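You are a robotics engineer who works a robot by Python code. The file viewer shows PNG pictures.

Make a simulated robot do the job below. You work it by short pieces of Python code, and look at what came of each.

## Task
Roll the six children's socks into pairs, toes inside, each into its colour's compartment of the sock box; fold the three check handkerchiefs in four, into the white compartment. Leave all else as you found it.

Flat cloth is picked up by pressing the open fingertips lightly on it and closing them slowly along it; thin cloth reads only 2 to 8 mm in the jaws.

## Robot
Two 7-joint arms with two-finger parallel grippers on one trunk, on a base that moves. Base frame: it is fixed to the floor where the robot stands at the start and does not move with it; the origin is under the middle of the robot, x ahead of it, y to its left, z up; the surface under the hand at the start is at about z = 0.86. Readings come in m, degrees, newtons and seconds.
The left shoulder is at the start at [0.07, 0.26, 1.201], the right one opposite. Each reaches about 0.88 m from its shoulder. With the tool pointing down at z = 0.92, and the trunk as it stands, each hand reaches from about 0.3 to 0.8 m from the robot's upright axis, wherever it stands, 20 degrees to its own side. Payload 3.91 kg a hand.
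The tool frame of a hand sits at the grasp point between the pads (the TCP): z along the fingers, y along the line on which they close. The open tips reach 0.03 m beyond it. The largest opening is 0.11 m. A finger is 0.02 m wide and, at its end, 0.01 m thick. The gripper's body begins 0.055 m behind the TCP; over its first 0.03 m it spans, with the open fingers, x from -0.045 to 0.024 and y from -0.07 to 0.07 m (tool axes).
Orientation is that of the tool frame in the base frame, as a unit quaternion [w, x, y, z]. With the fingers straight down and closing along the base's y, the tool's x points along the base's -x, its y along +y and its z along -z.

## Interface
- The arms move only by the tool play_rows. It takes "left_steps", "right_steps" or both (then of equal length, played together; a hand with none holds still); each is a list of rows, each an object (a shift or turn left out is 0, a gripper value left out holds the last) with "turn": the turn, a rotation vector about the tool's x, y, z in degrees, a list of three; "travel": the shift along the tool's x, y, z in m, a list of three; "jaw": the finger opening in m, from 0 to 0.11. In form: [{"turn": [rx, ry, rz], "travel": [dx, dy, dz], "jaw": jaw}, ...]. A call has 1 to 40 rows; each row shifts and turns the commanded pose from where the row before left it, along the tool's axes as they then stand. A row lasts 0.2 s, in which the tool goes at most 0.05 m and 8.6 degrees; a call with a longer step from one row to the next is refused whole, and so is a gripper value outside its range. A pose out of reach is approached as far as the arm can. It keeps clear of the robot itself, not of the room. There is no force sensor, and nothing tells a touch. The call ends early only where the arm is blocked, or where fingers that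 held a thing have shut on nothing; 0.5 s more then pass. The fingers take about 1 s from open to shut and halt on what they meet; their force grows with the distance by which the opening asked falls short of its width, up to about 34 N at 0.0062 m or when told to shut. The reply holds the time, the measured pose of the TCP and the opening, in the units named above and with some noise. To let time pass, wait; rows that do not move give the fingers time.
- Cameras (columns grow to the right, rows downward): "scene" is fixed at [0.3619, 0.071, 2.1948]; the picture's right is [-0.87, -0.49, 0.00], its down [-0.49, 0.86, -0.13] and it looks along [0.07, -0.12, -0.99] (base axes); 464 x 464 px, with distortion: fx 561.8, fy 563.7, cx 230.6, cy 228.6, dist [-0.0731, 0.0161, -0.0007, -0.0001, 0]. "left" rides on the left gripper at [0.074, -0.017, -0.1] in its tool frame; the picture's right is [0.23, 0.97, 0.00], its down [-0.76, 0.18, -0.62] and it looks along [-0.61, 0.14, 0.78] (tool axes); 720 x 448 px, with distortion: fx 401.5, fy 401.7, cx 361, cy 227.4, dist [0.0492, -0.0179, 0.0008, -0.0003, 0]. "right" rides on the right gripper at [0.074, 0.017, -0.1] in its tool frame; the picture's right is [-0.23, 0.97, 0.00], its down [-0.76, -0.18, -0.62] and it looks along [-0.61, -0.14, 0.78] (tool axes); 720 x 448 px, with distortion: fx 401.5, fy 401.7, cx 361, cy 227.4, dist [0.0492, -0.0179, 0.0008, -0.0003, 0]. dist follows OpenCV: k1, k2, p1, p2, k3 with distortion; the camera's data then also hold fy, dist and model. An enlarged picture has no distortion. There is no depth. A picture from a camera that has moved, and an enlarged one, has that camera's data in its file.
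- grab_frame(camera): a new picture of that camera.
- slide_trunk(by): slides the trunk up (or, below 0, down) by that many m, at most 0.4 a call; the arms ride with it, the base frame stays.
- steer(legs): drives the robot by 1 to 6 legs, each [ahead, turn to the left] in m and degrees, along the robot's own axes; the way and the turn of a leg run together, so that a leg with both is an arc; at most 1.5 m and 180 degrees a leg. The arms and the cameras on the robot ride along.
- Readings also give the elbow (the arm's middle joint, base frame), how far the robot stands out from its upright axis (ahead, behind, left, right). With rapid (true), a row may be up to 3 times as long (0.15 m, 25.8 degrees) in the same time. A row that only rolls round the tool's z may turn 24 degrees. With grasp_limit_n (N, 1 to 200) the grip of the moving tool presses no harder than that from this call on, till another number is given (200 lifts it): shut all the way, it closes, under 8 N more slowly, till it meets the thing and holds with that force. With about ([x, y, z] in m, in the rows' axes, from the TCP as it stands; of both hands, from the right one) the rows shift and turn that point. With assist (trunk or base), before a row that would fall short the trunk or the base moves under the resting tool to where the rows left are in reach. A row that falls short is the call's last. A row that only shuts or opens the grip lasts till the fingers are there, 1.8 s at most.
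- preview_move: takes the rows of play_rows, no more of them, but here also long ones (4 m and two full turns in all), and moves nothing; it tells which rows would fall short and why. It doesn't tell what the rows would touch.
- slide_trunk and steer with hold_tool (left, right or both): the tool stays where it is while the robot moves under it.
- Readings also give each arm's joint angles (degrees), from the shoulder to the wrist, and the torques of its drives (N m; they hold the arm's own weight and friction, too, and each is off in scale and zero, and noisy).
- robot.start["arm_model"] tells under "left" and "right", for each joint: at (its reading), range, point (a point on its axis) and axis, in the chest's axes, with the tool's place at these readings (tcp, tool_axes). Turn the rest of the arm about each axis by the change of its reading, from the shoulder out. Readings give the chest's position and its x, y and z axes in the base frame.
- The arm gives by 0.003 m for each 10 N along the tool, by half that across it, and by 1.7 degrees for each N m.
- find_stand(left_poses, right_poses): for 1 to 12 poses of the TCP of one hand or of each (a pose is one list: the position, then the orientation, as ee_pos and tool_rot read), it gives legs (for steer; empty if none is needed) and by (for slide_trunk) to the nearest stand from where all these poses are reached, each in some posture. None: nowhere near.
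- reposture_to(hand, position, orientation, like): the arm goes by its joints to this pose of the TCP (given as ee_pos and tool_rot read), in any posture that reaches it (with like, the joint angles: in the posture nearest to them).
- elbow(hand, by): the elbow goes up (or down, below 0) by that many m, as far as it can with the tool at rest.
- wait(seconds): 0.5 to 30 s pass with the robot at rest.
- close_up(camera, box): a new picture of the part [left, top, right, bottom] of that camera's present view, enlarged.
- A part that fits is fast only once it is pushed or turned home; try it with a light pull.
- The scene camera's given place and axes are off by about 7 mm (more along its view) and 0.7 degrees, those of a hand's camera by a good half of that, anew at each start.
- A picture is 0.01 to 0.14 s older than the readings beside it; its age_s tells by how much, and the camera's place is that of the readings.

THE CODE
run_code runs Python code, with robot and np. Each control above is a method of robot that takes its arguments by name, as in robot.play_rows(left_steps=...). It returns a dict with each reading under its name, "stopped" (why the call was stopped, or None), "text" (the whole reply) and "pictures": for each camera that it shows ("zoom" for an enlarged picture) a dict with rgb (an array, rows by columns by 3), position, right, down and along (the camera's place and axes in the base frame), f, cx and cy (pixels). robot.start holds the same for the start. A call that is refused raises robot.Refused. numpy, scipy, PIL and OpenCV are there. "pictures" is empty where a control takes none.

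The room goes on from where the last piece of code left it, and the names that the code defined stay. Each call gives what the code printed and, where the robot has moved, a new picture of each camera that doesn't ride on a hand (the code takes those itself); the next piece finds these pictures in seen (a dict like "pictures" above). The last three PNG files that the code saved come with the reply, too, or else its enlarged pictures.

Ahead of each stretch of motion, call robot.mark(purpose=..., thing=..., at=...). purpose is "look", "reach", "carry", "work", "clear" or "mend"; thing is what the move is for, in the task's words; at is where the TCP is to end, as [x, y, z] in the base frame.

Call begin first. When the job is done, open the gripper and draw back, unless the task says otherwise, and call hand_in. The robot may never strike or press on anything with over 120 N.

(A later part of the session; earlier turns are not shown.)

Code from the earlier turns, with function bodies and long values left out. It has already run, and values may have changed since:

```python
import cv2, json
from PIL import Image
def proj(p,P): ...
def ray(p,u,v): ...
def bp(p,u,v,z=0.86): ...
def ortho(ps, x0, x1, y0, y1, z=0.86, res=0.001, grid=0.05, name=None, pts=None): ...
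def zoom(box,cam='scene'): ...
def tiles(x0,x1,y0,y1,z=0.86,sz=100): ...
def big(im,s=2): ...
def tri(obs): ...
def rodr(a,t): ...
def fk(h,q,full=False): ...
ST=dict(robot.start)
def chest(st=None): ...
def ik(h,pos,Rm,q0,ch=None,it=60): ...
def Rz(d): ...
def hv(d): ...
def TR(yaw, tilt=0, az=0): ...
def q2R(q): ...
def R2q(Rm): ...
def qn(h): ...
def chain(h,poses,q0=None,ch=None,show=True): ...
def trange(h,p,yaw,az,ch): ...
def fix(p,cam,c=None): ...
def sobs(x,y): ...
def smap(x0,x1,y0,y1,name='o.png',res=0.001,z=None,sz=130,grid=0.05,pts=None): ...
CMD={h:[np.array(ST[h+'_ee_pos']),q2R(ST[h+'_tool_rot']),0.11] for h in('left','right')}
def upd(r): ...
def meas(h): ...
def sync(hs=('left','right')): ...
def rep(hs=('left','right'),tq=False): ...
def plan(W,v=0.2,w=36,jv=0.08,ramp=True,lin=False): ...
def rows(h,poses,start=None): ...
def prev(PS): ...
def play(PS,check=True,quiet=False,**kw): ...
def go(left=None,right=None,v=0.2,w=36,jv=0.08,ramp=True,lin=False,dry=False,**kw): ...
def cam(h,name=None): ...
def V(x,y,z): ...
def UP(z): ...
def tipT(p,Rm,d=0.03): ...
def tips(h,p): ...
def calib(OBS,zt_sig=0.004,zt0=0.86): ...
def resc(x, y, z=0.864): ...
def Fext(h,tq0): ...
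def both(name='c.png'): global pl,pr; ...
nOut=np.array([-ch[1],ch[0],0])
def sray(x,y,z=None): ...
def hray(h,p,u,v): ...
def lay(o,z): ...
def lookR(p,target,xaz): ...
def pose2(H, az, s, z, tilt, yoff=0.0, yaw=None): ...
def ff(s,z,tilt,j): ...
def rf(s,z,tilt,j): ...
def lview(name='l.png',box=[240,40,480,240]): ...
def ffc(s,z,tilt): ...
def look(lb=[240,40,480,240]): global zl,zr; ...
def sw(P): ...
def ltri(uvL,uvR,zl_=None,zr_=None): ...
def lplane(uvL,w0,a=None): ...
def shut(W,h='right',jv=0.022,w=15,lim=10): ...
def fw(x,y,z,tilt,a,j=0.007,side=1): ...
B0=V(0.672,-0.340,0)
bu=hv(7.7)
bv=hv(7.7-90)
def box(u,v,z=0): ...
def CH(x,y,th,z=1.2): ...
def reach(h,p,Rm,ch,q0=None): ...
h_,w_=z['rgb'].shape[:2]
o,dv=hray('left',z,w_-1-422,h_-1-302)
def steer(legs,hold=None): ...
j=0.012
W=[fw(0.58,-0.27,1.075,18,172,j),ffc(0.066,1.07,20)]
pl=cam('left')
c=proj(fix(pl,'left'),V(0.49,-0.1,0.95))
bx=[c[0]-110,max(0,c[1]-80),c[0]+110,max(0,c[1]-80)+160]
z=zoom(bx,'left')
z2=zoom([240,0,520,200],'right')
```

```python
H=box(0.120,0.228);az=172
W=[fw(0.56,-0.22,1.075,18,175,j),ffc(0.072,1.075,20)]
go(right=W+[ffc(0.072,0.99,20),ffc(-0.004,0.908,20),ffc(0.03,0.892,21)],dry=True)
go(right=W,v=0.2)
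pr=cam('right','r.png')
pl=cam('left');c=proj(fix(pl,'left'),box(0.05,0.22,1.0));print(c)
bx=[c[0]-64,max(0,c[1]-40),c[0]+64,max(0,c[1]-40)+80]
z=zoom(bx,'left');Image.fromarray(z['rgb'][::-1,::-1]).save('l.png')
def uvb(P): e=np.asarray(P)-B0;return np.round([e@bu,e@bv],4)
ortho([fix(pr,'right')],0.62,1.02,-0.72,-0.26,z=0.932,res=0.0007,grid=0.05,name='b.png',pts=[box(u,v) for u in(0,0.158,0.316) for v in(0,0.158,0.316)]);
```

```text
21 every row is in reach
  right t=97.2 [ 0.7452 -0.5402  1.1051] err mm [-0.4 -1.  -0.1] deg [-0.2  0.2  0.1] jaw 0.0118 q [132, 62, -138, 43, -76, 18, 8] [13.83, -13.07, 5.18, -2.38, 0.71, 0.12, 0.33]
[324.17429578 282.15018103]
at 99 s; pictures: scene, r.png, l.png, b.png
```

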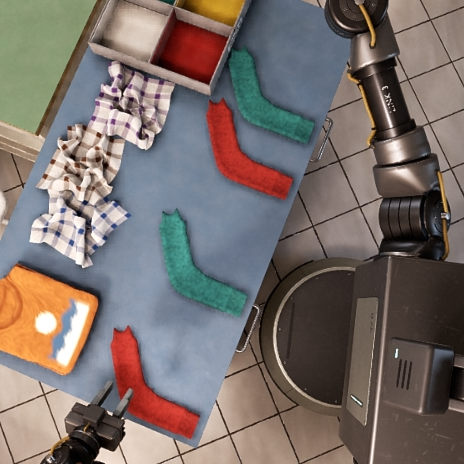

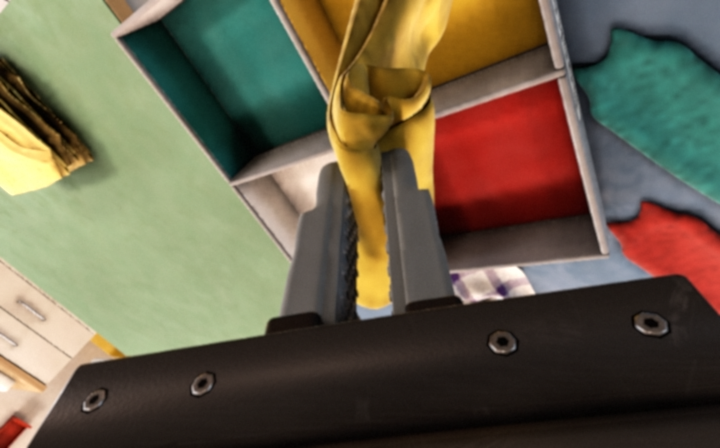

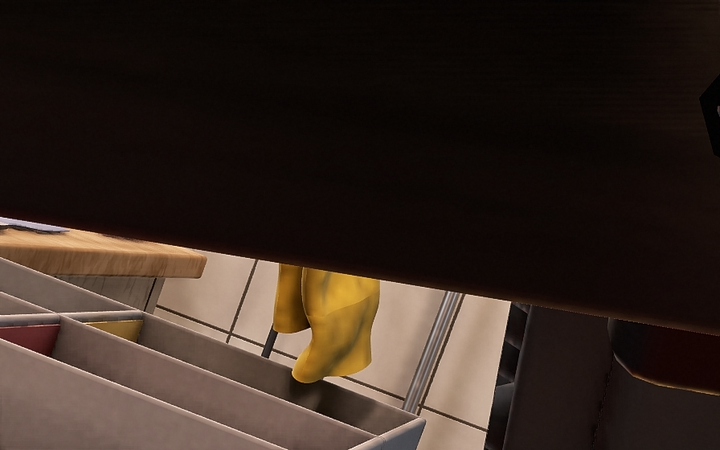

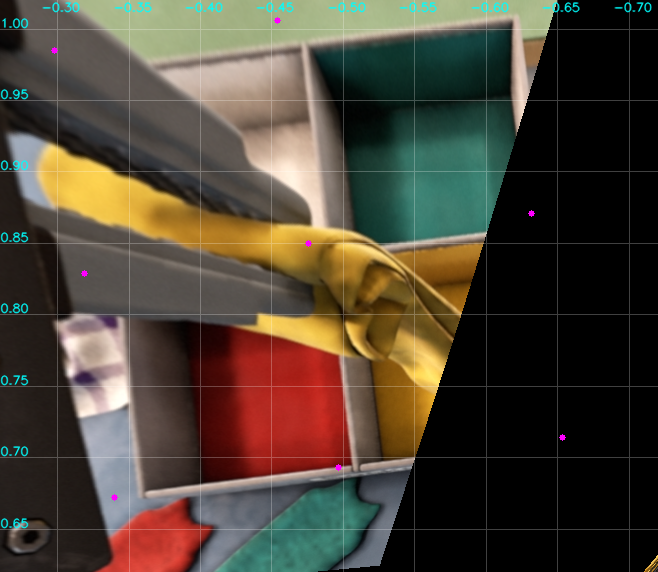

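```python
for nm,uv,xy in[('near-left',(603,254),(0.688,-0.363)),('near-mid',(563,73),(0.7065,-0.527)),('far-mid',(231,182),None),('far-right',(114,35),None)]:
    if xy: P,e=tri([hray('right',pr,*uv),sray(*xy,0.864)]);print(nm,P.round(4),np.round(e,4),uvb(P))
    for zz in(0.92,0.932): print('   ',nm,zz,uvb(bp(fix(pr,'right'),*uv,zz)))
h_,w_=z['rgb'].shape[:2]
for nm,uv in[('inner cuff a',(305,382)),('inner b',(368,367)),('outer',(285,332)),('rim near-right',(425,419)),('rim mid',(60,317)),('rim',(143,313))]:
    o,dv=hray('left',z,w_-1-uv[0],h_-1-uv[1])
    print(nm,[(uvb(P).tolist(),round(P[2],3)) for P in [o+((vv-(o-B0)@bv)/(dv@bv))*dv for vv in((0.228,) if nm[0]!='r' else (0.158,0.316))]])
print(uvb(CMD['right'][0]+0.03*CMD['right'][1][:,2]))
```

```text
near-left [ 0.6749 -0.3459  0.9164] [0.0004 0.0004] [0.0021 0.0062]
    near-left 0.92 [0.0013 0.0098]
    near-left 0.932 [0.0003 0.0212]
near-mid [ 0.692  -0.5026  0.9184] [0.0006 0.0006] [-0.002   0.1638]
    near-mid 0.92 [-0.0027  0.1646]
    near-mid 0.932 [-0.0036  0.1693]
    far-mid 0.92 [0.3081 0.1714]
    far-mid 0.932 [0.2937 0.1758]
    far-right 0.92 [0.3085 0.3253]
    far-right 0.932 [0.294 0.323]
inner cuff a [([0.0485, 0.228], np.float64(0.921))]
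inner b [([0.0227, 0.228], np.float64(0.938))]
outer [([0.0659, 0.228], np.float64(0.939))]
rim near-right [([-0.0169, 0.158], np.float64(0.931)), ([-0.0042, 0.316], np.float64(0.916))]
rim mid [([0.1549, 0.158], np.float64(0.915)), ([0.1948, 0.316], np.float64(0.897))]
rim [([0.1191, 0.158], np.float64(0.93)), ([0.1533, 0.316], np.float64(0.915))]
[0.0561 0.21  ]
at 99 s; pictures: none, as the robot has not moved
```

```python
H=box(0.120,0.247);az=174
W=[ffc(0.076,1.045,20),ffc(0.076,1.0,20),ffc(0.045,0.955,20),ffc(0.006,0.922,20),ffc(0.003,0.908,20)]
go(right=W+[ffc(0.032,0.895,25)],dry=True)
go(right=W,v=0.1)
pr=cam('right','r.png')
```

```text
8 right hand would fall short: row 6 (row 6: joint 3 at its end (1 is at the shoulder); short by 0.018 m and 0.0 degrees; another posture of the arm reaches the last pose; with assist the robot looks for a place from which the rows are in reach)
PREVIEW 12 right hand would fall short: row 10, 11 (row 10: joint 3 at its end (1 is at the shoulder); short by 0.007 m and 0.0 degrees; another posture of the arm reaches the last pose; with assist the robot looks for a place from which the rows are in reach)
Traceback (most recent call last):
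  File "code56", line 5, in <module>
    go(right=W,v=0.1)
    ~~^^^^^^^^^^^^^^^
  File "code8", line 71, in go
    return play(PS,**kw)
  File "code8", line 57, in play
    if 'fall short' in t: print('PREVIEW',n,t);raise RuntimeError('short')
                                               ^^^^^^^^^^^^^^^^^^^^^^^^^^^
RuntimeError: short
at 99 s; pictures: scene
```

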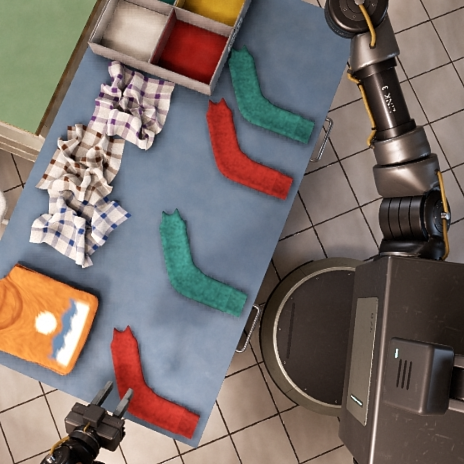

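```python
steer([[0,10.5]],'right')
for az,t in((174,20),(170,22),(166,24)):
    W=[ffc(0.076,1.045,t),ffc(0.076,1.0,t),ffc(0.045,0.955,t),ffc(0.006,0.922,t),ffc(0.003,0.908,t)]
    print(az,t);go(right=W+[ffc(0.032,0.895,25)],dry=True,v=0.1)
```

```text
steer None [0.001, 0.0007, 29.1] [0.0002, -0.0005, 1.2016]
  left t=101.3 [0.4461 0.4316 1.0006] err mm [-53.3  61.9   0.9] deg [0.2 0.1 7.8] jaw 0.0381 q [102, 28, -116, 71, -46, 54, 55] 
  right t=101.3 [ 0.7463 -0.5386  1.1051] err mm [ 0.7  0.6 -0.1] deg [0.1 0.4 0.1] jaw 0.0118 q [148, 73, -140, 43, -85, 5, 1] 
174 20
14 every row is in reach
170 22
13 every row is in reach
166 24
13 every row is in reach
at 102 s; pictures: scene
```

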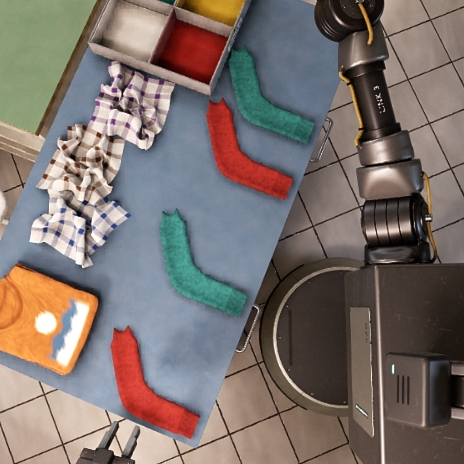

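```python
az=174;t=20
W=[ffc(0.076,1.045,t),ffc(0.076,1.0,t),ffc(0.045,0.955,t),ffc(0.006,0.922,t),ffc(0.003,0.910,t)]
go(right=W,v=0.1)
pr=cam('right','r.png')
```

```text
right t=104.7 [ 0.8159 -0.5673  0.9412] err mm [-0.5  0.6  1. ] deg [-0.  -0.2 -0.1] jaw 0.0118 q [86, 61, -146, 8, -37, 55, 24] [13.37, 2.92, 0.95, -6.9, 0.67, -0.04, 0.1]
at 105 s; pictures: scene, r.png
```

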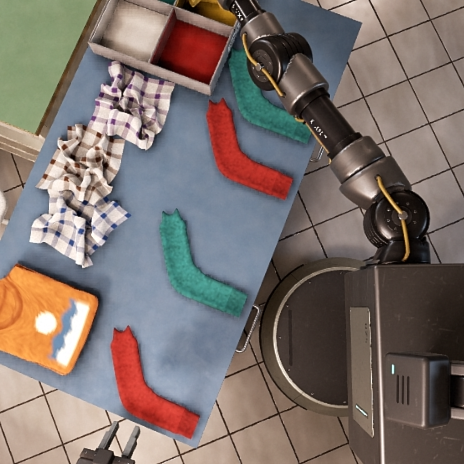

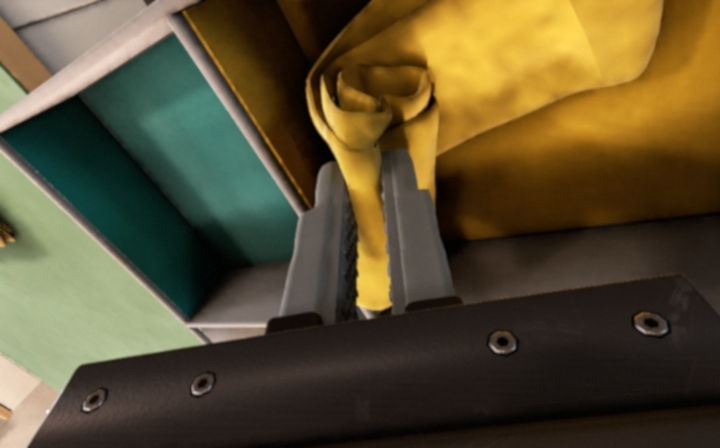

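```python
def bortho(p,z,name,u0=-0.03,u1=0.19,v0=0.13,v1=0.35,res=0.0004,cam='right'):
    # ortho in box axes: up=+u, right=+v
    q=fix(p,cam) if cam else p
    def tf(q):
        q=dict(q);Rb=Rz(-7.7);q['position']=Rb@(q['position']-B0)
        for k in('right','down','along'):q[k]=Rb@q[k]
        return q
    return ortho([tf(x) for x in q] if isinstance(q,list) else tf(q),u0,u1,-v1,-v0,z=z,res=res,grid=0.02,name=name)
bortho(pr,0.868,'b.png');print(uvb(CMD['right'][0]+0.03*CMD['right'][1][:,2]))
```

```text
[0.1226 0.2476]
at 105 s; pictures: b.png
```

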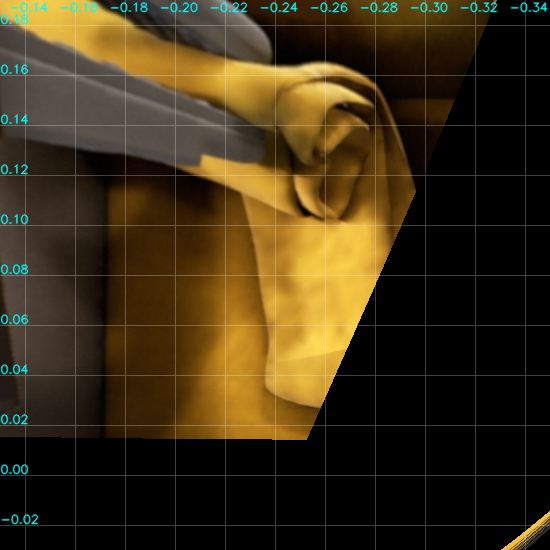

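```python
H=box(0.117,0.249);az=190
robot.mark(purpose='work',thing='yellow socks',at=ffc(0.034,0.894,34)[0].tolist())
W=[fw(*box(0.102,0.251)[:2],0.908,28,181,j),ffc(0.036,0.895,35)]
W2=[rf(0.036,0.899,28,0.02),rf(0.043,0.895,14,0.03),rf(0.052,0.887,8,0.034)]
go(right=W+W2,dry=True,v=0.05)
go(right=W,v=0.06,w=25)
pr=cam('right','r.png')
```

```text
11 right hand would fall short: row 4 (row 4: joint 4 at its end (1 is at the shoulder); short by 0.005 m and 2.0 degrees; another posture of the arm reaches the last pose; with assist the robot looks for a place from which the rows are in reach)
  right t=106.9 [ 0.7739 -0.5789  0.9234] err mm [0.2 0.6 0.4] deg [-0.1 -0.2  0.1] jaw 0.0115 q [31, 87, -40, 46, -47, 16, -16] [7.15, 22.28, 6.36, -1.6, 1.31, 0.45, 0.19]
at 107 s; pictures: scene, r.png
```

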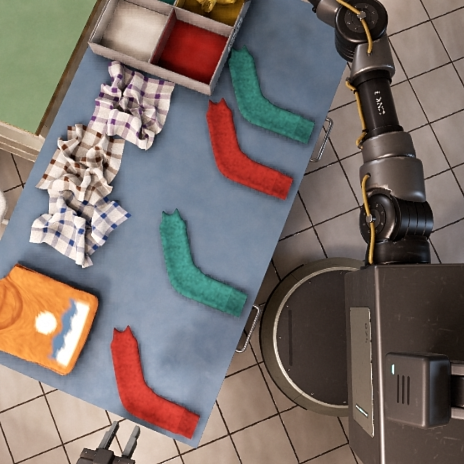

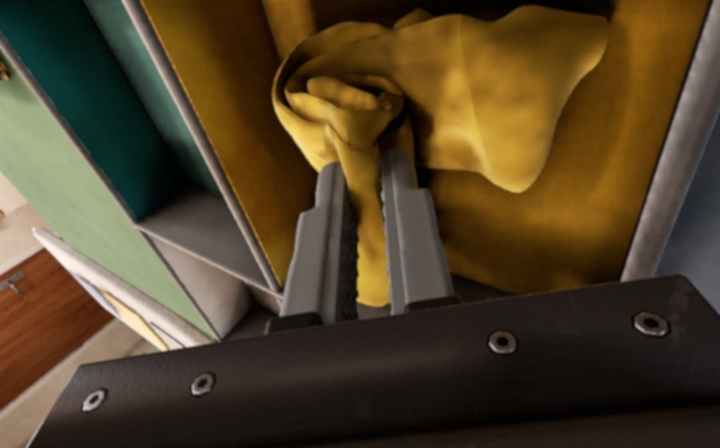

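```python
bortho(pr,0.872,'b.png');z2=zoom([240,0,640,250],'right');Image.fromarray(z2['rgb']).save('r.png')
CMD['right'][2]=0.012
for W2 in([rf(0.036,0.899,28,0.02),rf(0.043,0.895,14,0.03),rf(0.052,0.887,8,0.034)],[rf(0.036,0.901,30,0.02),rf(0.043,0.898,20,0.028),rf(0.052,0.89,14,0.03)]): go(right=W2,dry=True,v=0.05)
```

```text
6 every row is in reach
5 every row is in reach
at 107 s; pictures: scene, b.png, r.png
```

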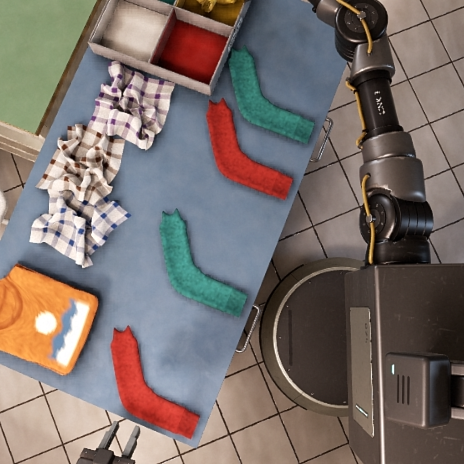

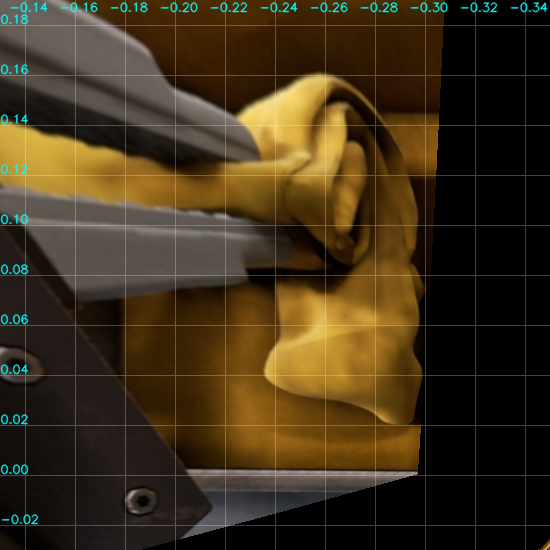

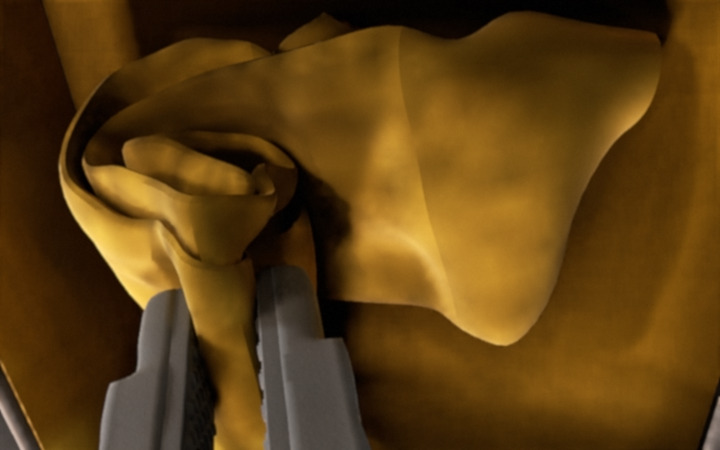

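```python
W2=[rf(0.037,0.900,28,0.02),rf(0.046,0.896,12,0.03),rf(0.060,0.890,3,0.03)]
go(right=W2,v=0.05,w=30,jv=0.03,grasp_limit_n=200)
pr=cam('right','r.png');bortho(pr,0.876,'b.png');
```

```text
PREVIEW 7 right hand would fall short: row 6 (row 6: joint 3, 4 at its end (1 is at the shoulder); short by 0.004 m and 5.0 degrees; another posture of the arm reaches the last pose; with assist the robot looks for a place from which the rows are in reach)
Traceback (most recent call last):
  File "code62", line 3, in <module>
    go(right=W2,v=0.05,w=30,jv=0.03,grasp_limit_n=200)
    ~~^^^^^^^^^^^^^^^^^^^^^^^^^^^^^^^^^^^^^^^^^^^^^^^^
  File "code8", line 71, in go
    return play(PS,**kw)
  File "code8", line 57, in play
    if 'fall short' in t: print('PREVIEW',n,t);raise RuntimeError('short')
                                               ^^^^^^^^^^^^^^^^^^^^^^^^^^^
RuntimeError: short
at 107 s; pictures: scene
```

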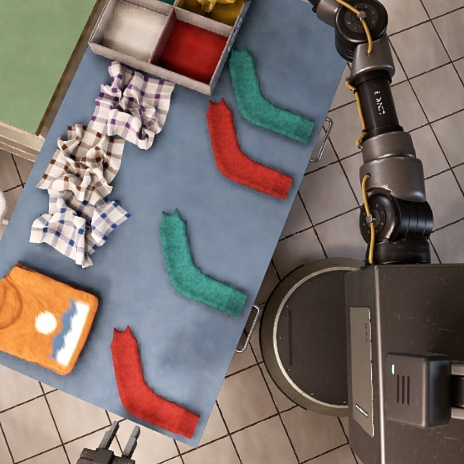

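```python
def pose2(H,az,s,z,tilt,yoff=0.0,yaw=None,lean=0):
    y0=az-90 if yaw is None else yaw;d=hv(az)
    Rm=rodr(hv(az+90),np.radians(tilt))@TR(y0,lean,az-90);yd=Rm[:,1]*np.sign(TR(y0)[:,1]@d)
    return (V(H[0],H[1],z)+s*d-yoff*yd-0.03*Rm[:,2],Rm)
YAW=None
def ff(s,z,tilt,j,lean=0): return (*pose2(H,az,s,z,tilt,j/2,YAW,lean),j)
def rf(s,z,tilt,j,lean=0): return (*pose2(H,az,s,z,tilt,-j/2,YAW,lean),j)
W2=[rf(0.037,0.900,28,0.02,3),rf(0.046,0.896,14,0.03,9),rf(0.060,0.890,5,0.03,13)]
go(right=W2,v=0.05,w=30,jv=0.03,grasp_limit_n=200)
pr=cam('right','r.png');bortho(pr,0.876,'b.png');
```

```text
right t=108.9 [ 0.744  -0.5778  0.9182] err mm [0.2 0.1 0.4] deg [-0.1 -0.   0.1] jaw 0.0302 q [81, 66, -48, 2, -70, -38, -57] [11.64, 4.03, 0.76, 3.2, 0.59, 0.17, 0.11]
at 109 s; pictures: scene, r.png, b.png
```

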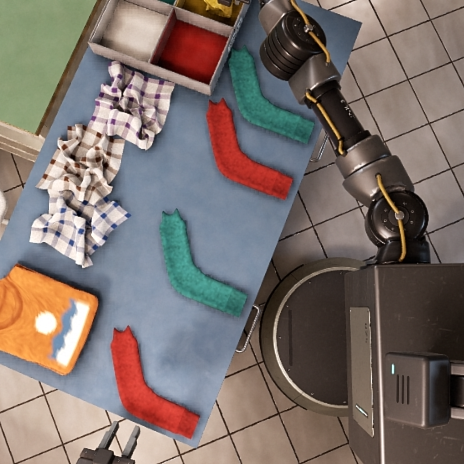

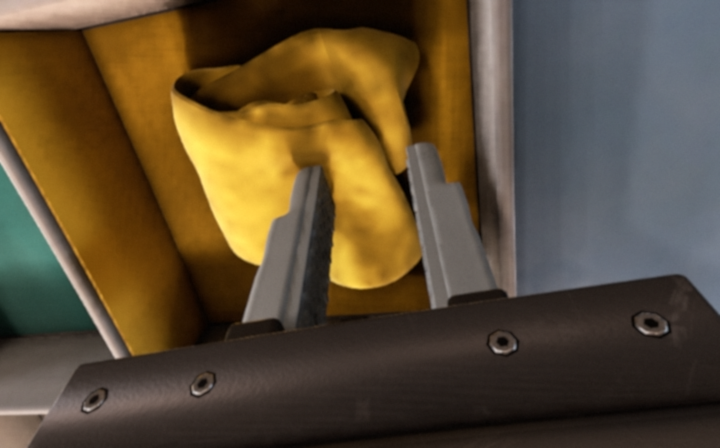

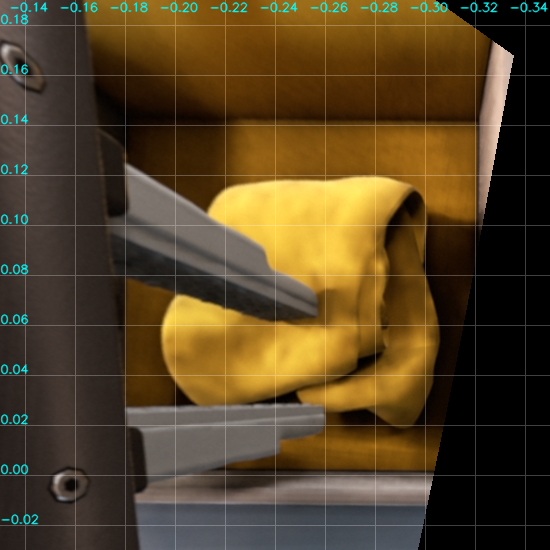

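```python
robot.mark(purpose='clear',thing='yellow socks',at=rf(0.075,0.97,15,0.036,12)[0].tolist())
W2=[rf(0.060,0.915,9,0.03,13),rf(0.068,0.955,16,0.036,12)]
go(right=W2,v=0.08)
pr=cam('right','r.png');bortho(pr,0.88,'b.png');
z2=zoom([200,0,480,175],'right');Image.fromarray(z2['rgb']).save('a.png')
```

```text
right t=110.4 [ 0.7286 -0.5812  0.9784] err mm [ 0.3 -0.   0.2] deg [-0.1 -0.  -0. ] jaw 0.0353 q [69, 86, -55, 48, -80, -16, -20] [6.88, 10.8, 6.2, 1.21, 0.91, 0.12, 0.19]
at 110 s; pictures: scene, r.png, b.png, a.png
```

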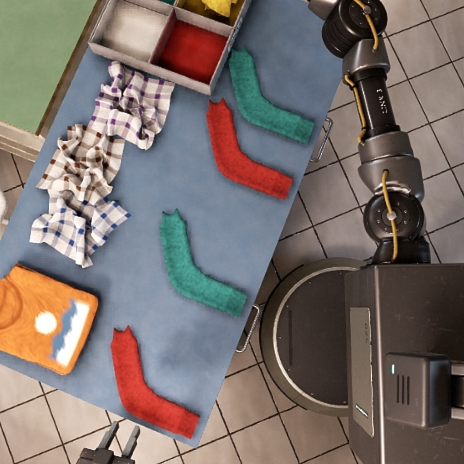

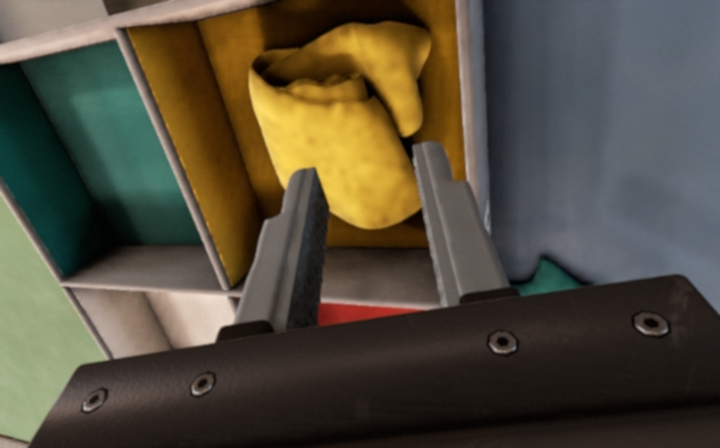

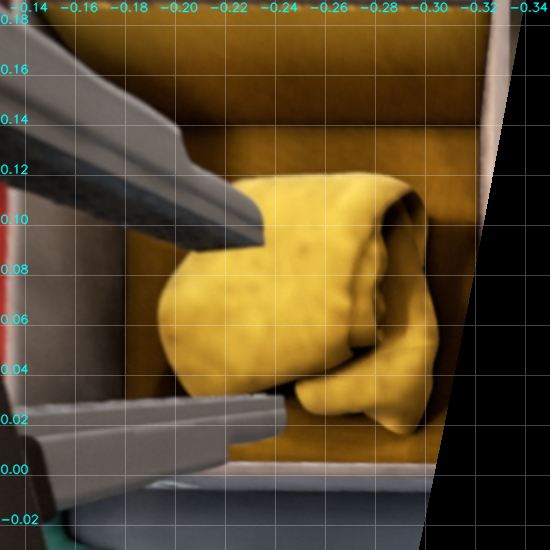

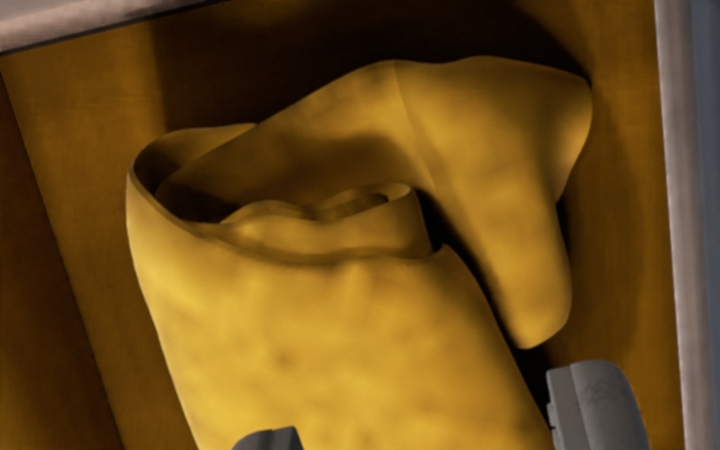

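```python
M=smap(0.27,0.72,-0.53,0.45,res=0.0007,z=0.864)
def mw(c,r,x1,y1,res): return V(x1-r*res,y1-c*res,0)
hsv=cv2.cvtColor(M,cv2.COLOR_RGB2HSV)
def socks(mask,x1,y1,res):
    n,lab,stt,cen=cv2.connectedComponentsWithStats(cv2.morphologyEx(mask.astype(np.uint8),cv2.MORPH_OPEN,np.ones((3,3))))
    for i in range(1,n):
        if stt[i,4]*res*res<0.008: continue
        rr,cc=np.nonzero(lab==i);P=np.stack([x1-rr*res,y1-cc*res],1)
        def ext(a): return P[np.argmax(P@hv(a)[:2])]
        print('toe',ext(-15).round(4),ext(-85).round(4),'cuff',ext(140).round(4),ext(235).round(4),'heel',ext(69).round(4))
socks(((hsv[...,0]<8)|(hsv[...,0]>172))&(hsv[...,1]>150)&(hsv[...,2]>70),0.72,0.45,0.0007)
socks((hsv[...,0]>75)&(hsv[...,0]<95)&(hsv[...,1]>110)&(hsv[...,2]>45),0.72,0.45,0.0007)
```

```text
toe [ 0.6696 -0.3298] [ 0.6444 -0.3501] cuff [ 0.3889 -0.1989] [ 0.3966 -0.2549] heel [ 0.5562 -0.1842]
toe [0.5954 0.2645] [0.5695 0.2428] cuff [0.314  0.3954] [0.3217 0.3415] heel [0.4799 0.4108]
toe [ 0.6829 -0.4761] [ 0.6633 -0.4985] cuff [ 0.4085 -0.348 ] [ 0.4148 -0.404 ] heel [ 0.5716 -0.3326]
toe [ 0.6325 -0.033 ] [ 0.6073 -0.0533] cuff [0.3518 0.0986] [0.3595 0.0433] heel [0.5163 0.1133]
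at 110 s; pictures: o.png
```

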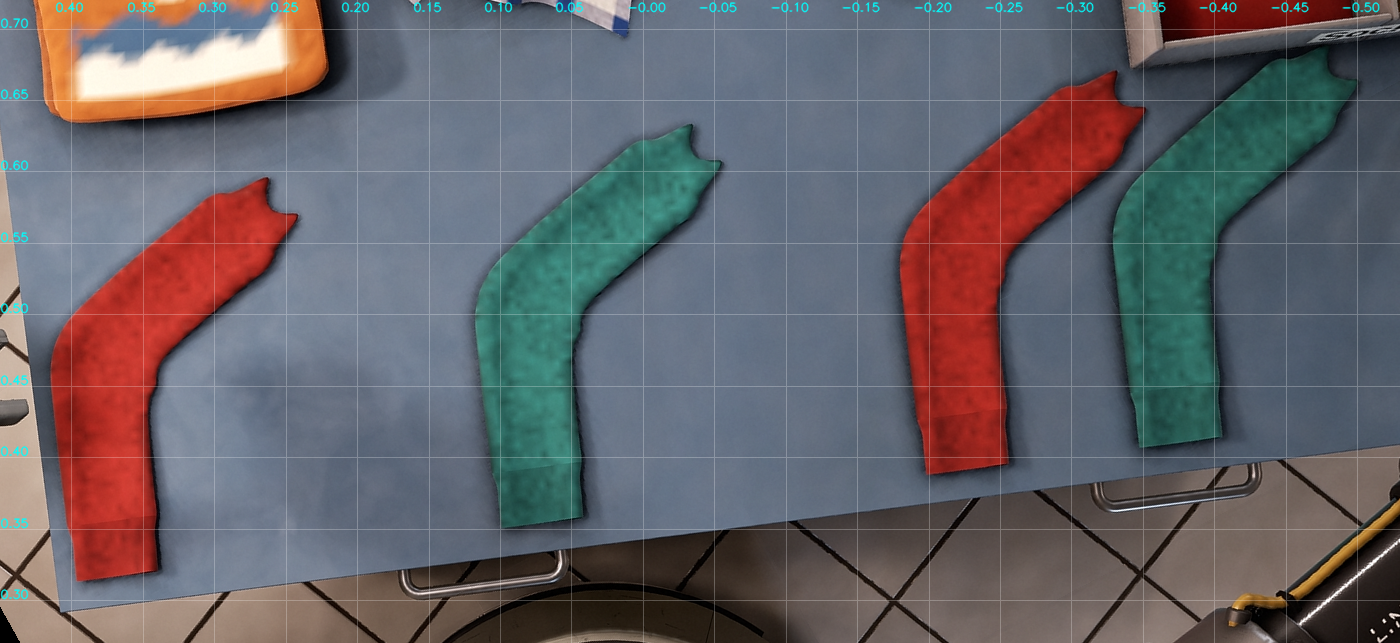

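```python
toeR1=V(0.5825,0.2536,0);cufR1=V(0.318,0.3685,0);toeR2=V(0.657,-0.340,0);cufR2=V(0.393,-0.227,0)
toeG1=V(0.620,-0.043,0);cufG1=V(0.3557,0.071,0);toeG2=V(0.675,-0.489,0);cufG2=V(0.412,-0.376,0)
def toeP(T,s,z,j,tilt=-2,lean=0): return (*pose2(T,129.8,s,z,tilt,j/2,39.8,-lean),j)   # inner finger's edge at s
def cufP(C,s,z,j,tilt=-2,lean=0): return (*pose2(C,7.75,s,z,tilt,j/2,-82.25,-lean),j)
for ln in(0,8):
    Wr=[(V(0.62,-0.30,1.03),TR(75,10,190),0.03),(V(0.56,0.08,1.0),TR(45,ln,220)),toeP(toeR1,0.036,0.90,0.03,lean=ln)]
    Wl=[(V(0.43,0.43,1.0),lookR(V(0,0,0),V(-0.03,-0.12,-0.22),85),0.03),(V(0.38,0.39,0.97),TR(-85,8,95)),cufP(cufR1,0.026,0.90,0.03)]
    go(left=Wl+[cufP(cufR1,0.026,0.861,0.003)],right=Wr+[toeP(toeR1,0.036,0.861,0.003,lean=ln)],dry=True,v=0.24)
```

```text
22 right hand would fall short: row 2, 3, 4, 5, 6, 7, 8, 9, 10, 11, 12, 13, 14, 15, 16, 17, 18, 19 (row 2: joint 5 at its end (1 is at the shoulder); short by 0.022 m and 2.0 degrees; another posture of the arm reaches the last pose; with assist the robot looks for a place from which the rows are in reach)
22 right hand would fall short: row 2, 3, 4, 5, 6, 7, 8, 9, 10, 11, 12, 13, 14, 15, 16, 17, 18, 19 (row 2: joint 5 at its end (1 is at the shoulder); short by 0.022 m and 2.0 degrees; another posture of the arm reaches the last pose; with assist the robot looks for a place from which the rows are in reach)
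at 110 s; pictures: scene
```

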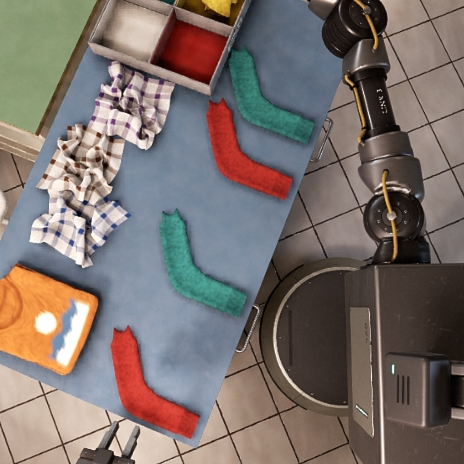

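```python
print(CMD['right'][0],qn('right'))
for p0,R_0 in[(V(0.70,-0.52,1.0),TR(90,24,170)),(V(0.69,-0.5,1.0),TR(90,25,150)),(V(0.70,-0.48,0.99),TR(90,20,150)),(V(0.68,-0.52,1.0),TR(90,30,190))]:
  for R_1 in(TR(70,22,170),TR(70,10,150),TR(70,20,130)):
    Wr=[(p0,R_0,0.03),(V(0.64,-0.28,1.0),R_1),(V(0.57,0.08,0.99),TR(45,5,220)),toeP(toeR1,0.036,0.90,0.03,lean=5),toeP(toeR1,0.036,0.861,0.03,lean=5)]
    PS=plan({'right':Wr},v=0.24);print(prev(PS)[:150])
```

```text
[ 0.72825218 -0.58115304  0.9782462 ] [ 68.8  85.5 -55.2  48.3 -79.6 -16.4 -20.5]
right hand would fall short: row 15, 16, 17, 18, 19, 20, 21 (row 15: joint 1, 2 at its end (1 is at the shoulder); short by 0.032 m and 3.0 degrees; a
right hand would fall short: row 15, 16, 17, 18, 19, 20, 21 (row 15: joint 1, 2 at its end (1 is at the shoulder); short by 0.031 m and 2.0 degrees; a
right hand would fall short: row 15, 16, 17, 18, 19, 20, 21 (row 15: joint 1, 2 at its end (1 is at the shoulder); short by 0.038 m and 3.0 degrees; a
right hand would fall short: row 15, 16, 17, 18, 19, 20, 21 (row 15: joint 1, 2 at its end (1 is at the shoulder); short by 0.036 m and 3.0 degrees; a
right hand would fall short: row 15, 16, 17, 18, 19, 20, 21 (row 15: joint 1, 2 at its end (1 is at the shoulder); short by 0.034 m and 2.0 degrees; a
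right hand would fall short: row 15, 16, 17, 18, 19, 20, 21 (row 15: joint 1, 2 at its end (1 is at the shoulder); short by 0.042 m and 4.0 degrees; a
right hand would fall short: row 3, 4, 5, 6, 7, 8, 9, 10, 11, 12, 13, 14, 15, 16 (row 3: joint 3, 5 at its end (1 is at the shoulder); short by 0.024 
right hand would fall short: row 3, 4, 5, 6, 7, 8, 9, 10, 11, 12, 13, 14 (row 3: joint 3, 5 at its end (1 is at the shoulder); short by 0.024 m and 2.
right hand would fall short: row 3, 4, 5, 6, 7, 8, 9, 10, 11, 12, 13, 14, 15, 16 (row 3: joint 3, 5 at its end (1 is at the shoulder); short by 0.024 
right hand would fall short: row 16, 17, 18, 19, 20, 21, 22 (row 16: joint 1, 2 at its end (1 is at the shoulder); short by 0.03 m and 2.0 degrees; an
right hand would fall short: row 16, 17, 18, 19, 20, 21, 22 (row 16: joint 1, 2 at its end (1 is at the shoulder); short by 0.026 m and 2.0 degrees; a
right hand would fall short: row 16, 17, 18, 19, 20, 21, 22 (row 16: joint 1, 2 at its end (1 is at the shoulder); short by 0.036 m and 3.0 degrees; a
at 110 s; pictures: scene
```

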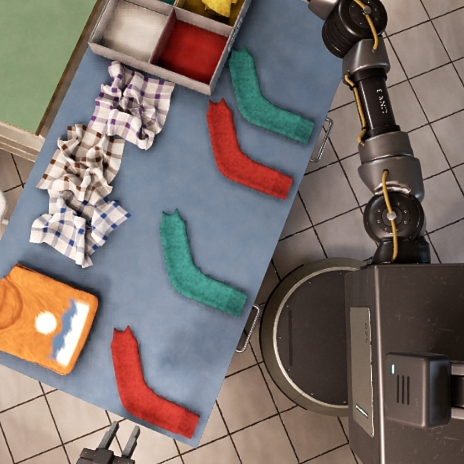

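```python
robot.mark(purpose='reach',thing='red sock',at=toeP(toeR1,0.036,0.861,0.03,lean=4)[0].tolist())
Wl=[(V(0.42,0.43,1.0),lookR(V(0,0,0),V(-0.02,-0.09,-0.22),88),0.03),cufP(cufR1,0.026,0.915,0.03)]
Wr=[(V(0.70,-0.53,1.0),TR(92,24,165),0.03),(V(0.65,-0.42,1.02),TR(78,22,160))]
go(left=Wl,right=Wr,v=0.2)
def repo(h,p,Rm,like=None):
    r=robot.reposture_to(hand=h,position=[float(x) for x in p],orientation=R2q(Rm),**({'like':[float(x) for x in like]} if like is not None else {}));upd(r)
    print(r['stopped']);CMD[h][0]=np.array(p);CMD[h][1]=Rm;rep([h])
p,Rm,_=toeP(toeR1,0.036,0.95,0.03,lean=4)
q,e,a=ik('right',p,Rm,[100,0,-115,60,-68,20,140]);print(q,e,a)
repo('right',p,Rm,q)
both()
```

```text
left t=112.9 [0.3274 0.3704 0.9443] err mm [-0.5  0.6 -0.2] deg [-0.1 -0.1 -0. ] jaw 0.0311 q [114, 20, -126, 118, -55, 7, 72] [19.95, -1.04, 5.52, -1.14, 0.1, -0.38, -0.04]
  right t=112.9 [ 0.6502 -0.4194  1.0195] err mm [ 0.2  0.6 -0.5] deg [-0.1 -0.   0. ] jaw 0.0291 q [38, 98, -31, 106, -84, -11, 52] [6.71, 17.34, 7.91, -2.17, 0.5, -0.14, 0.09]
[ 103.50371379   -1.27051684 -111.93244874   61.79743666  -72.34854703
   20.29503596  144.07613719] 6.830114619425833e-06 0.005167932537873731
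None
  right t=116.8 [0.5681 0.2674 0.9795] err mm [-0.  -0.2  0.1] deg [ 0.1 -0.1  0.2] jaw 0.0291 q [106, -2, -117, 64, -68, 24, 147]
at 117 s; pictures: scene, c.png
```

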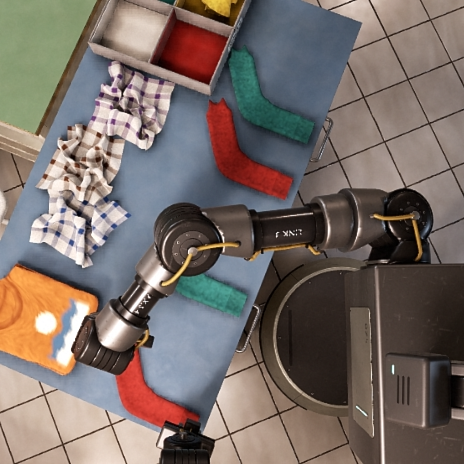

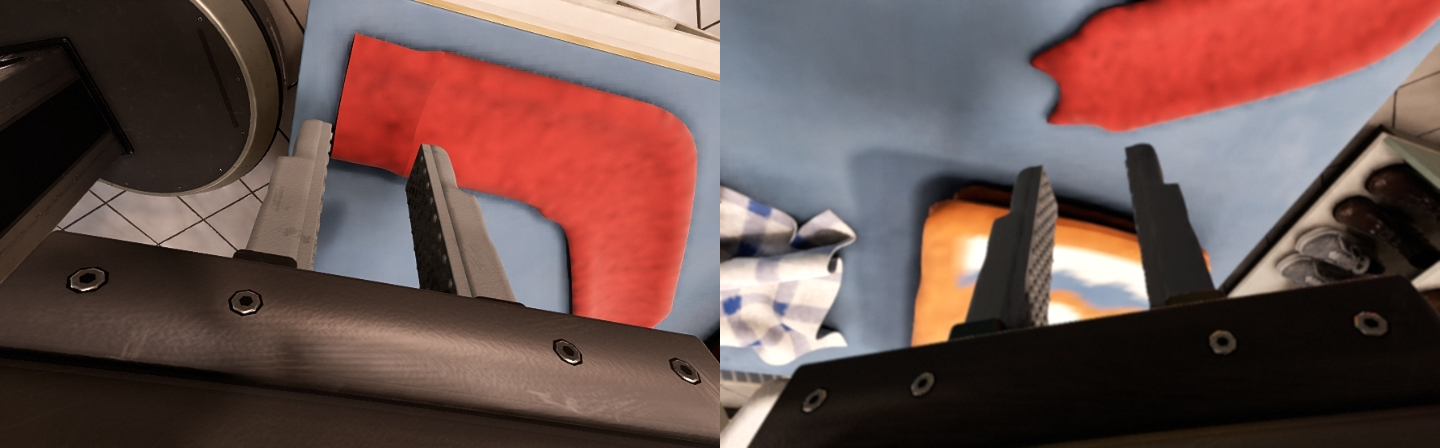

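```python
def hb(h,p,u,v,z=0.8635): return bp(fix(p,h),u,v,z)
a,b=hb('right',pr,1030-720,62),hb('right',pr,1046-720,122);c,d_=hb('left',pl,355,33),hb('left',pl,333,158)
print(a,b,(a+b)/2,toeR1);print(c,d_,(c+d_)/2,cufR1)
tR=((a+b)/2+toeR1)/2;cR=((c+d_)/2+cufR1)/2
go(left=[cufP(cR,0.026,0.875,0.03),cufP(cR,0.026,0.8612,0.03)],right=[toeP(tR,0.036,0.88,0.03,lean=4),toeP(tR,0.036,0.8617,0.03,lean=4)],v=0.08)
both('b.png')
go(left=[cufP(cR,0.026,0.8615,0.015),cufP(cR,0.026,0.862,0.003)],right=[toeP(tR,0.036,0.862,0.015,lean=4),toeP(tR,0.036,0.8625,0.003,lean=4)],jv=0.022,ramp=False,lin=True,grasp_limit_n=12,quiet=True)
go(left=[(None,None,0.0)],right=[(None,None,0.0)],jv=0.2,ramp=False)
both()
```

```text
[0.56851795 0.24230015 0.8635    ] [0.59542708 0.26264078 0.8635    ] [0.58197252 0.25247046 0.8635    ] [0.5825 0.2536 0.    ]
[0.31371781 0.39680755 0.8635    ] [0.32326532 0.33897378 0.8635    ] [0.31849157 0.36789067 0.8635    ] [0.318  0.3685 0.    ]
  left t=118.7 [0.3276 0.3703 0.8917] err mm [-0.5  0.8  1. ] deg [-0.1 -0.1 -0. ] jaw 0.0311 q [107, 18, -128, 115, -53, 0, 70] [19.88, -1.14, 5.03, 0.59, 0.08, -0.37, 0.04]
  right t=118.7 [0.5675 0.2673 0.8926] err mm [-0.3  0.3  1.5] deg [ 0.1 -0.1  0.2] jaw 0.0291 q [97, -3, -120, 61, -62, 18, 147] [22.44, 1.7, 5.69, -2.7, 0.12, 0.28, 0.17]
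  left t=121.3 [0.3411 0.3719 0.8929] err mm [-0.4  0.5  1. ] deg [-0.1 -0.3  0. ] jaw 0.0025 q [107, 18, -128, 112, -54, 2, 69] [20.68, -0.53, 5.83, -0.19, 0.06, -0.4, 0.02]
  right t=121.3 [0.5591 0.2773 0.8929] err mm [-0.1 -0.1  0.5] deg [-0.2  0.1 -0.2] jaw 0.0031 q [97, -4, -120, 60, -62, 18, 148] [23.69, 2.11, 5.51, -3.32, 0.37, 0.06, 0.19]
at 121 s; pictures: scene, b.png, c.png
```

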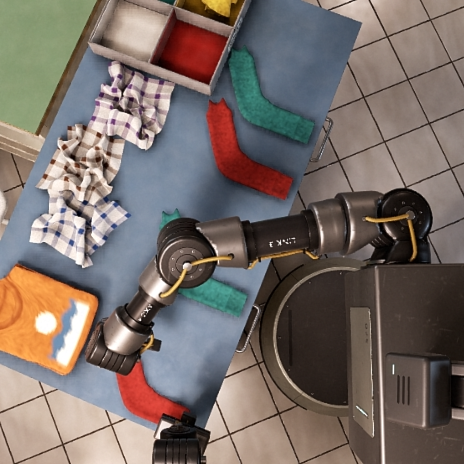

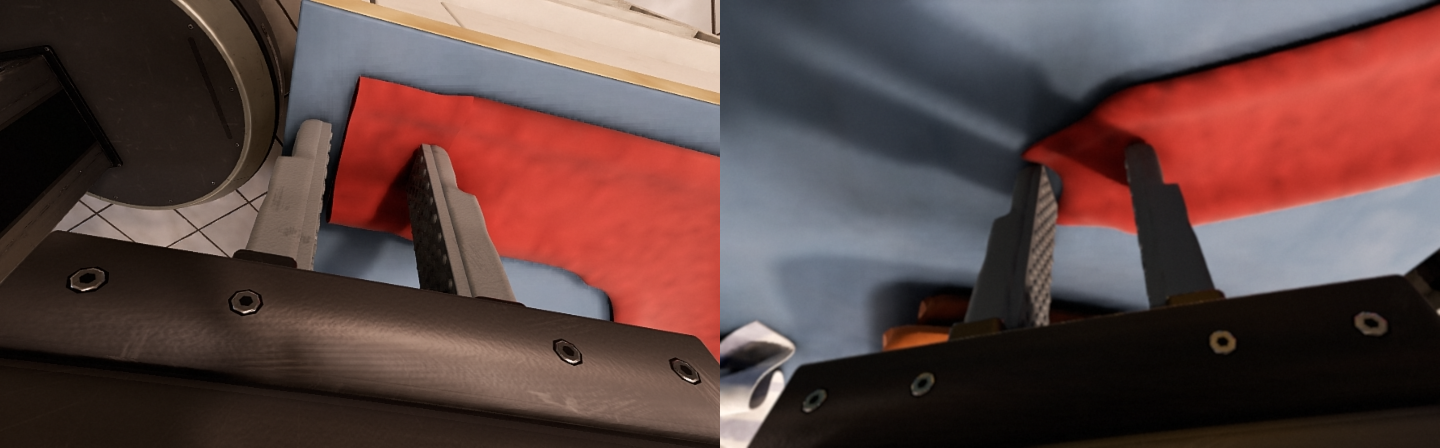

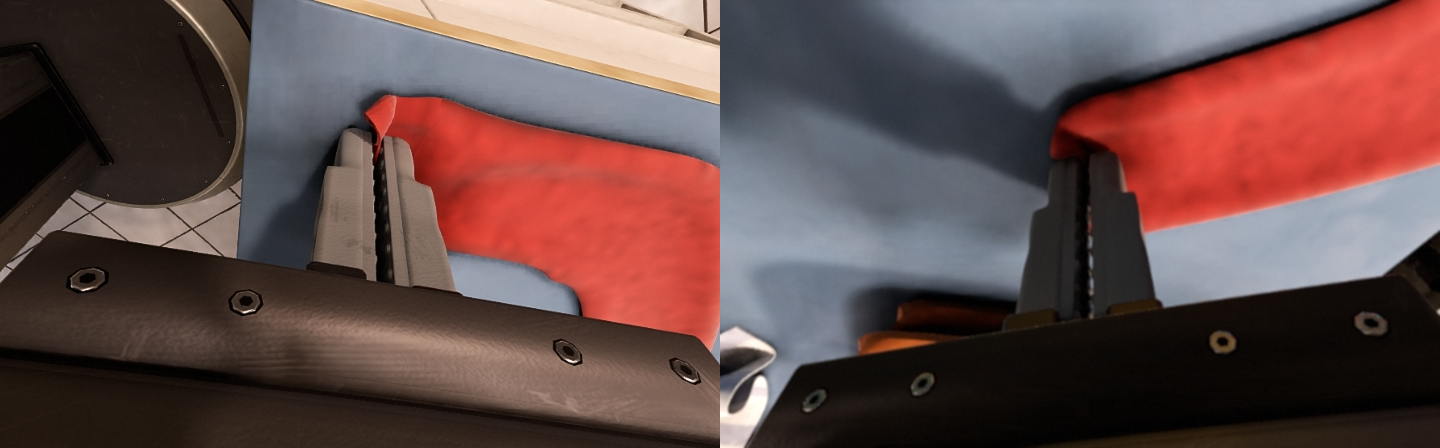

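```python
Cst=V(0.045,-0.35,0)
robot.mark(purpose='carry',thing='red sock',at=toeP(toeR2,0.036,0.868,0.003)[0].tolist())
oo=-Cst+0.05*nOut
go(left=[cufP(cR,0.026,0.95,0.003)[:2],cufP(cufR2+oo,0.026,1.01,0.003,lean=10)[:2]],right=[toeP(tR,0.036,0.95,0.003,lean=4)[:2],toeP(toeR2+oo,0.036,1.01,0.003)[:2]],v=0.16)
both('b.png')
th=ST['robot x, y, heading'][2];print(th)
steer([[0,-83-th]])
```

```text
left t=124.0 [0.391  0.1765 1.0399] err mm [-1.  -0.   0.4] deg [ 0. -0.  0.] jaw 0.0028 q [119, 1, -108, 108, -54, 21, 89] [18.98, 2.44, 6.14, -2.69, 0.47, -0.48, -0.06]
  right t=124.0 [0.6116 0.0806 1.0402] err mm [-0.4 -0.3  0.3] deg [ 0.1 -0.2 -0.2] jaw 0.0031 q [118, 24, -120, 90, -70, 26, 144] [20.79, -0.76, 6.67, -4.46, 0.0, 0.22, 0.1]
29.1
steer None [0.0023, 0.0002, -81.3] [0.0006, 0.0003, 1.2012]
  left t=130.2 [ 0.0291 -0.4278  1.0398] err mm [-3.629e+02 -6.043e+02  3.000e-01] deg [-1.000e-01 -0.000e+00 -1.108e+02] jaw 0.0028 q [119, 1, -108, 108, -54, 21, 89] 
  right t=130.2 [-0.1378 -0.6008  1.04  ] err mm [-7.498e+02 -6.817e+02  1.000e-01] deg [-1.000e-01 -2.000e-01 -1.106e+02] jaw 0.0031 q [118, 24, -120, 90, -70, 26, 144]
at 130 s; pictures: scene, b.png
```

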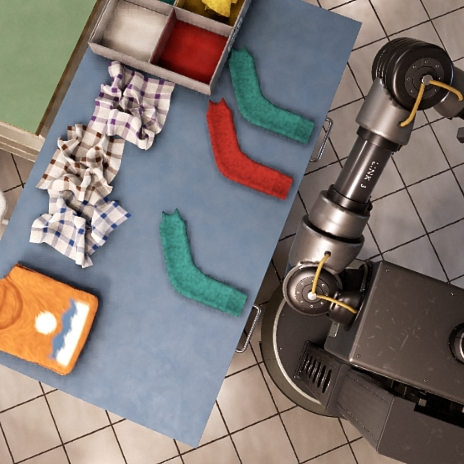

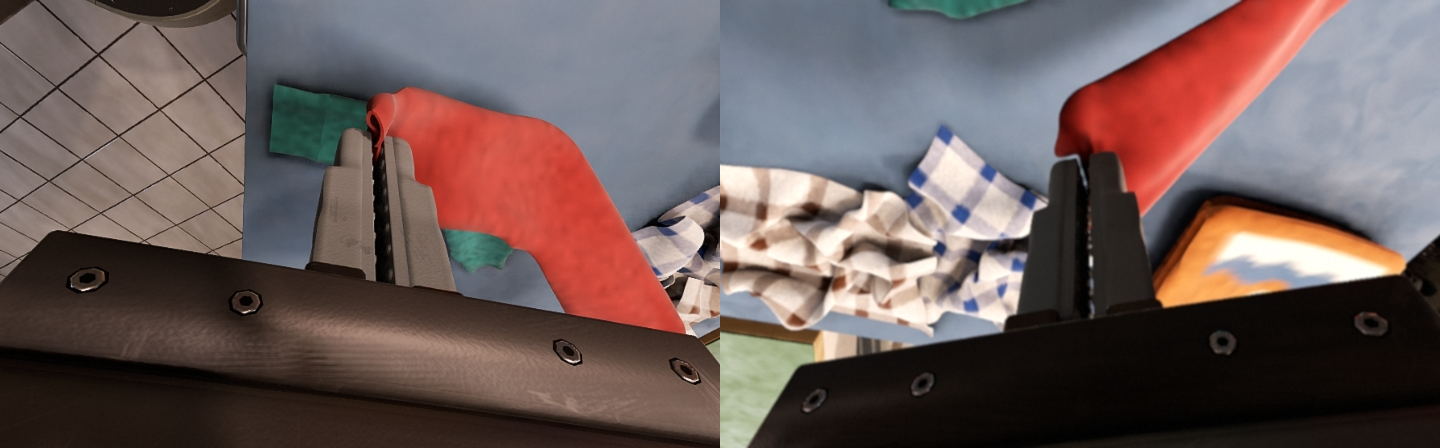

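```python
steer([[0.355,-3],[0,114.5]])
both()
```

```text
steer None [0.0412, -0.3481, 29.7] [0.0447, -0.3472, 1.2012]
  left t=137.4 [ 0.4344 -0.1676  1.0396] err mm [ 4.053e+02  2.602e+02 -2.000e-01] deg [ -0.    0.  110.8] jaw 0.0028 q [119, 1, -108, 108, -54, 21, 88] 
  right t=137.4 [ 0.6556 -0.2611  1.0404] err mm [7.934e+02 3.397e+02 4.000e-01] deg [-0.000e+00  1.000e-01  1.108e+02] jaw 0.0031 q [118, 24, -120, 90, -70, 26, 144]
at 138 s; pictures: scene, c.png
```

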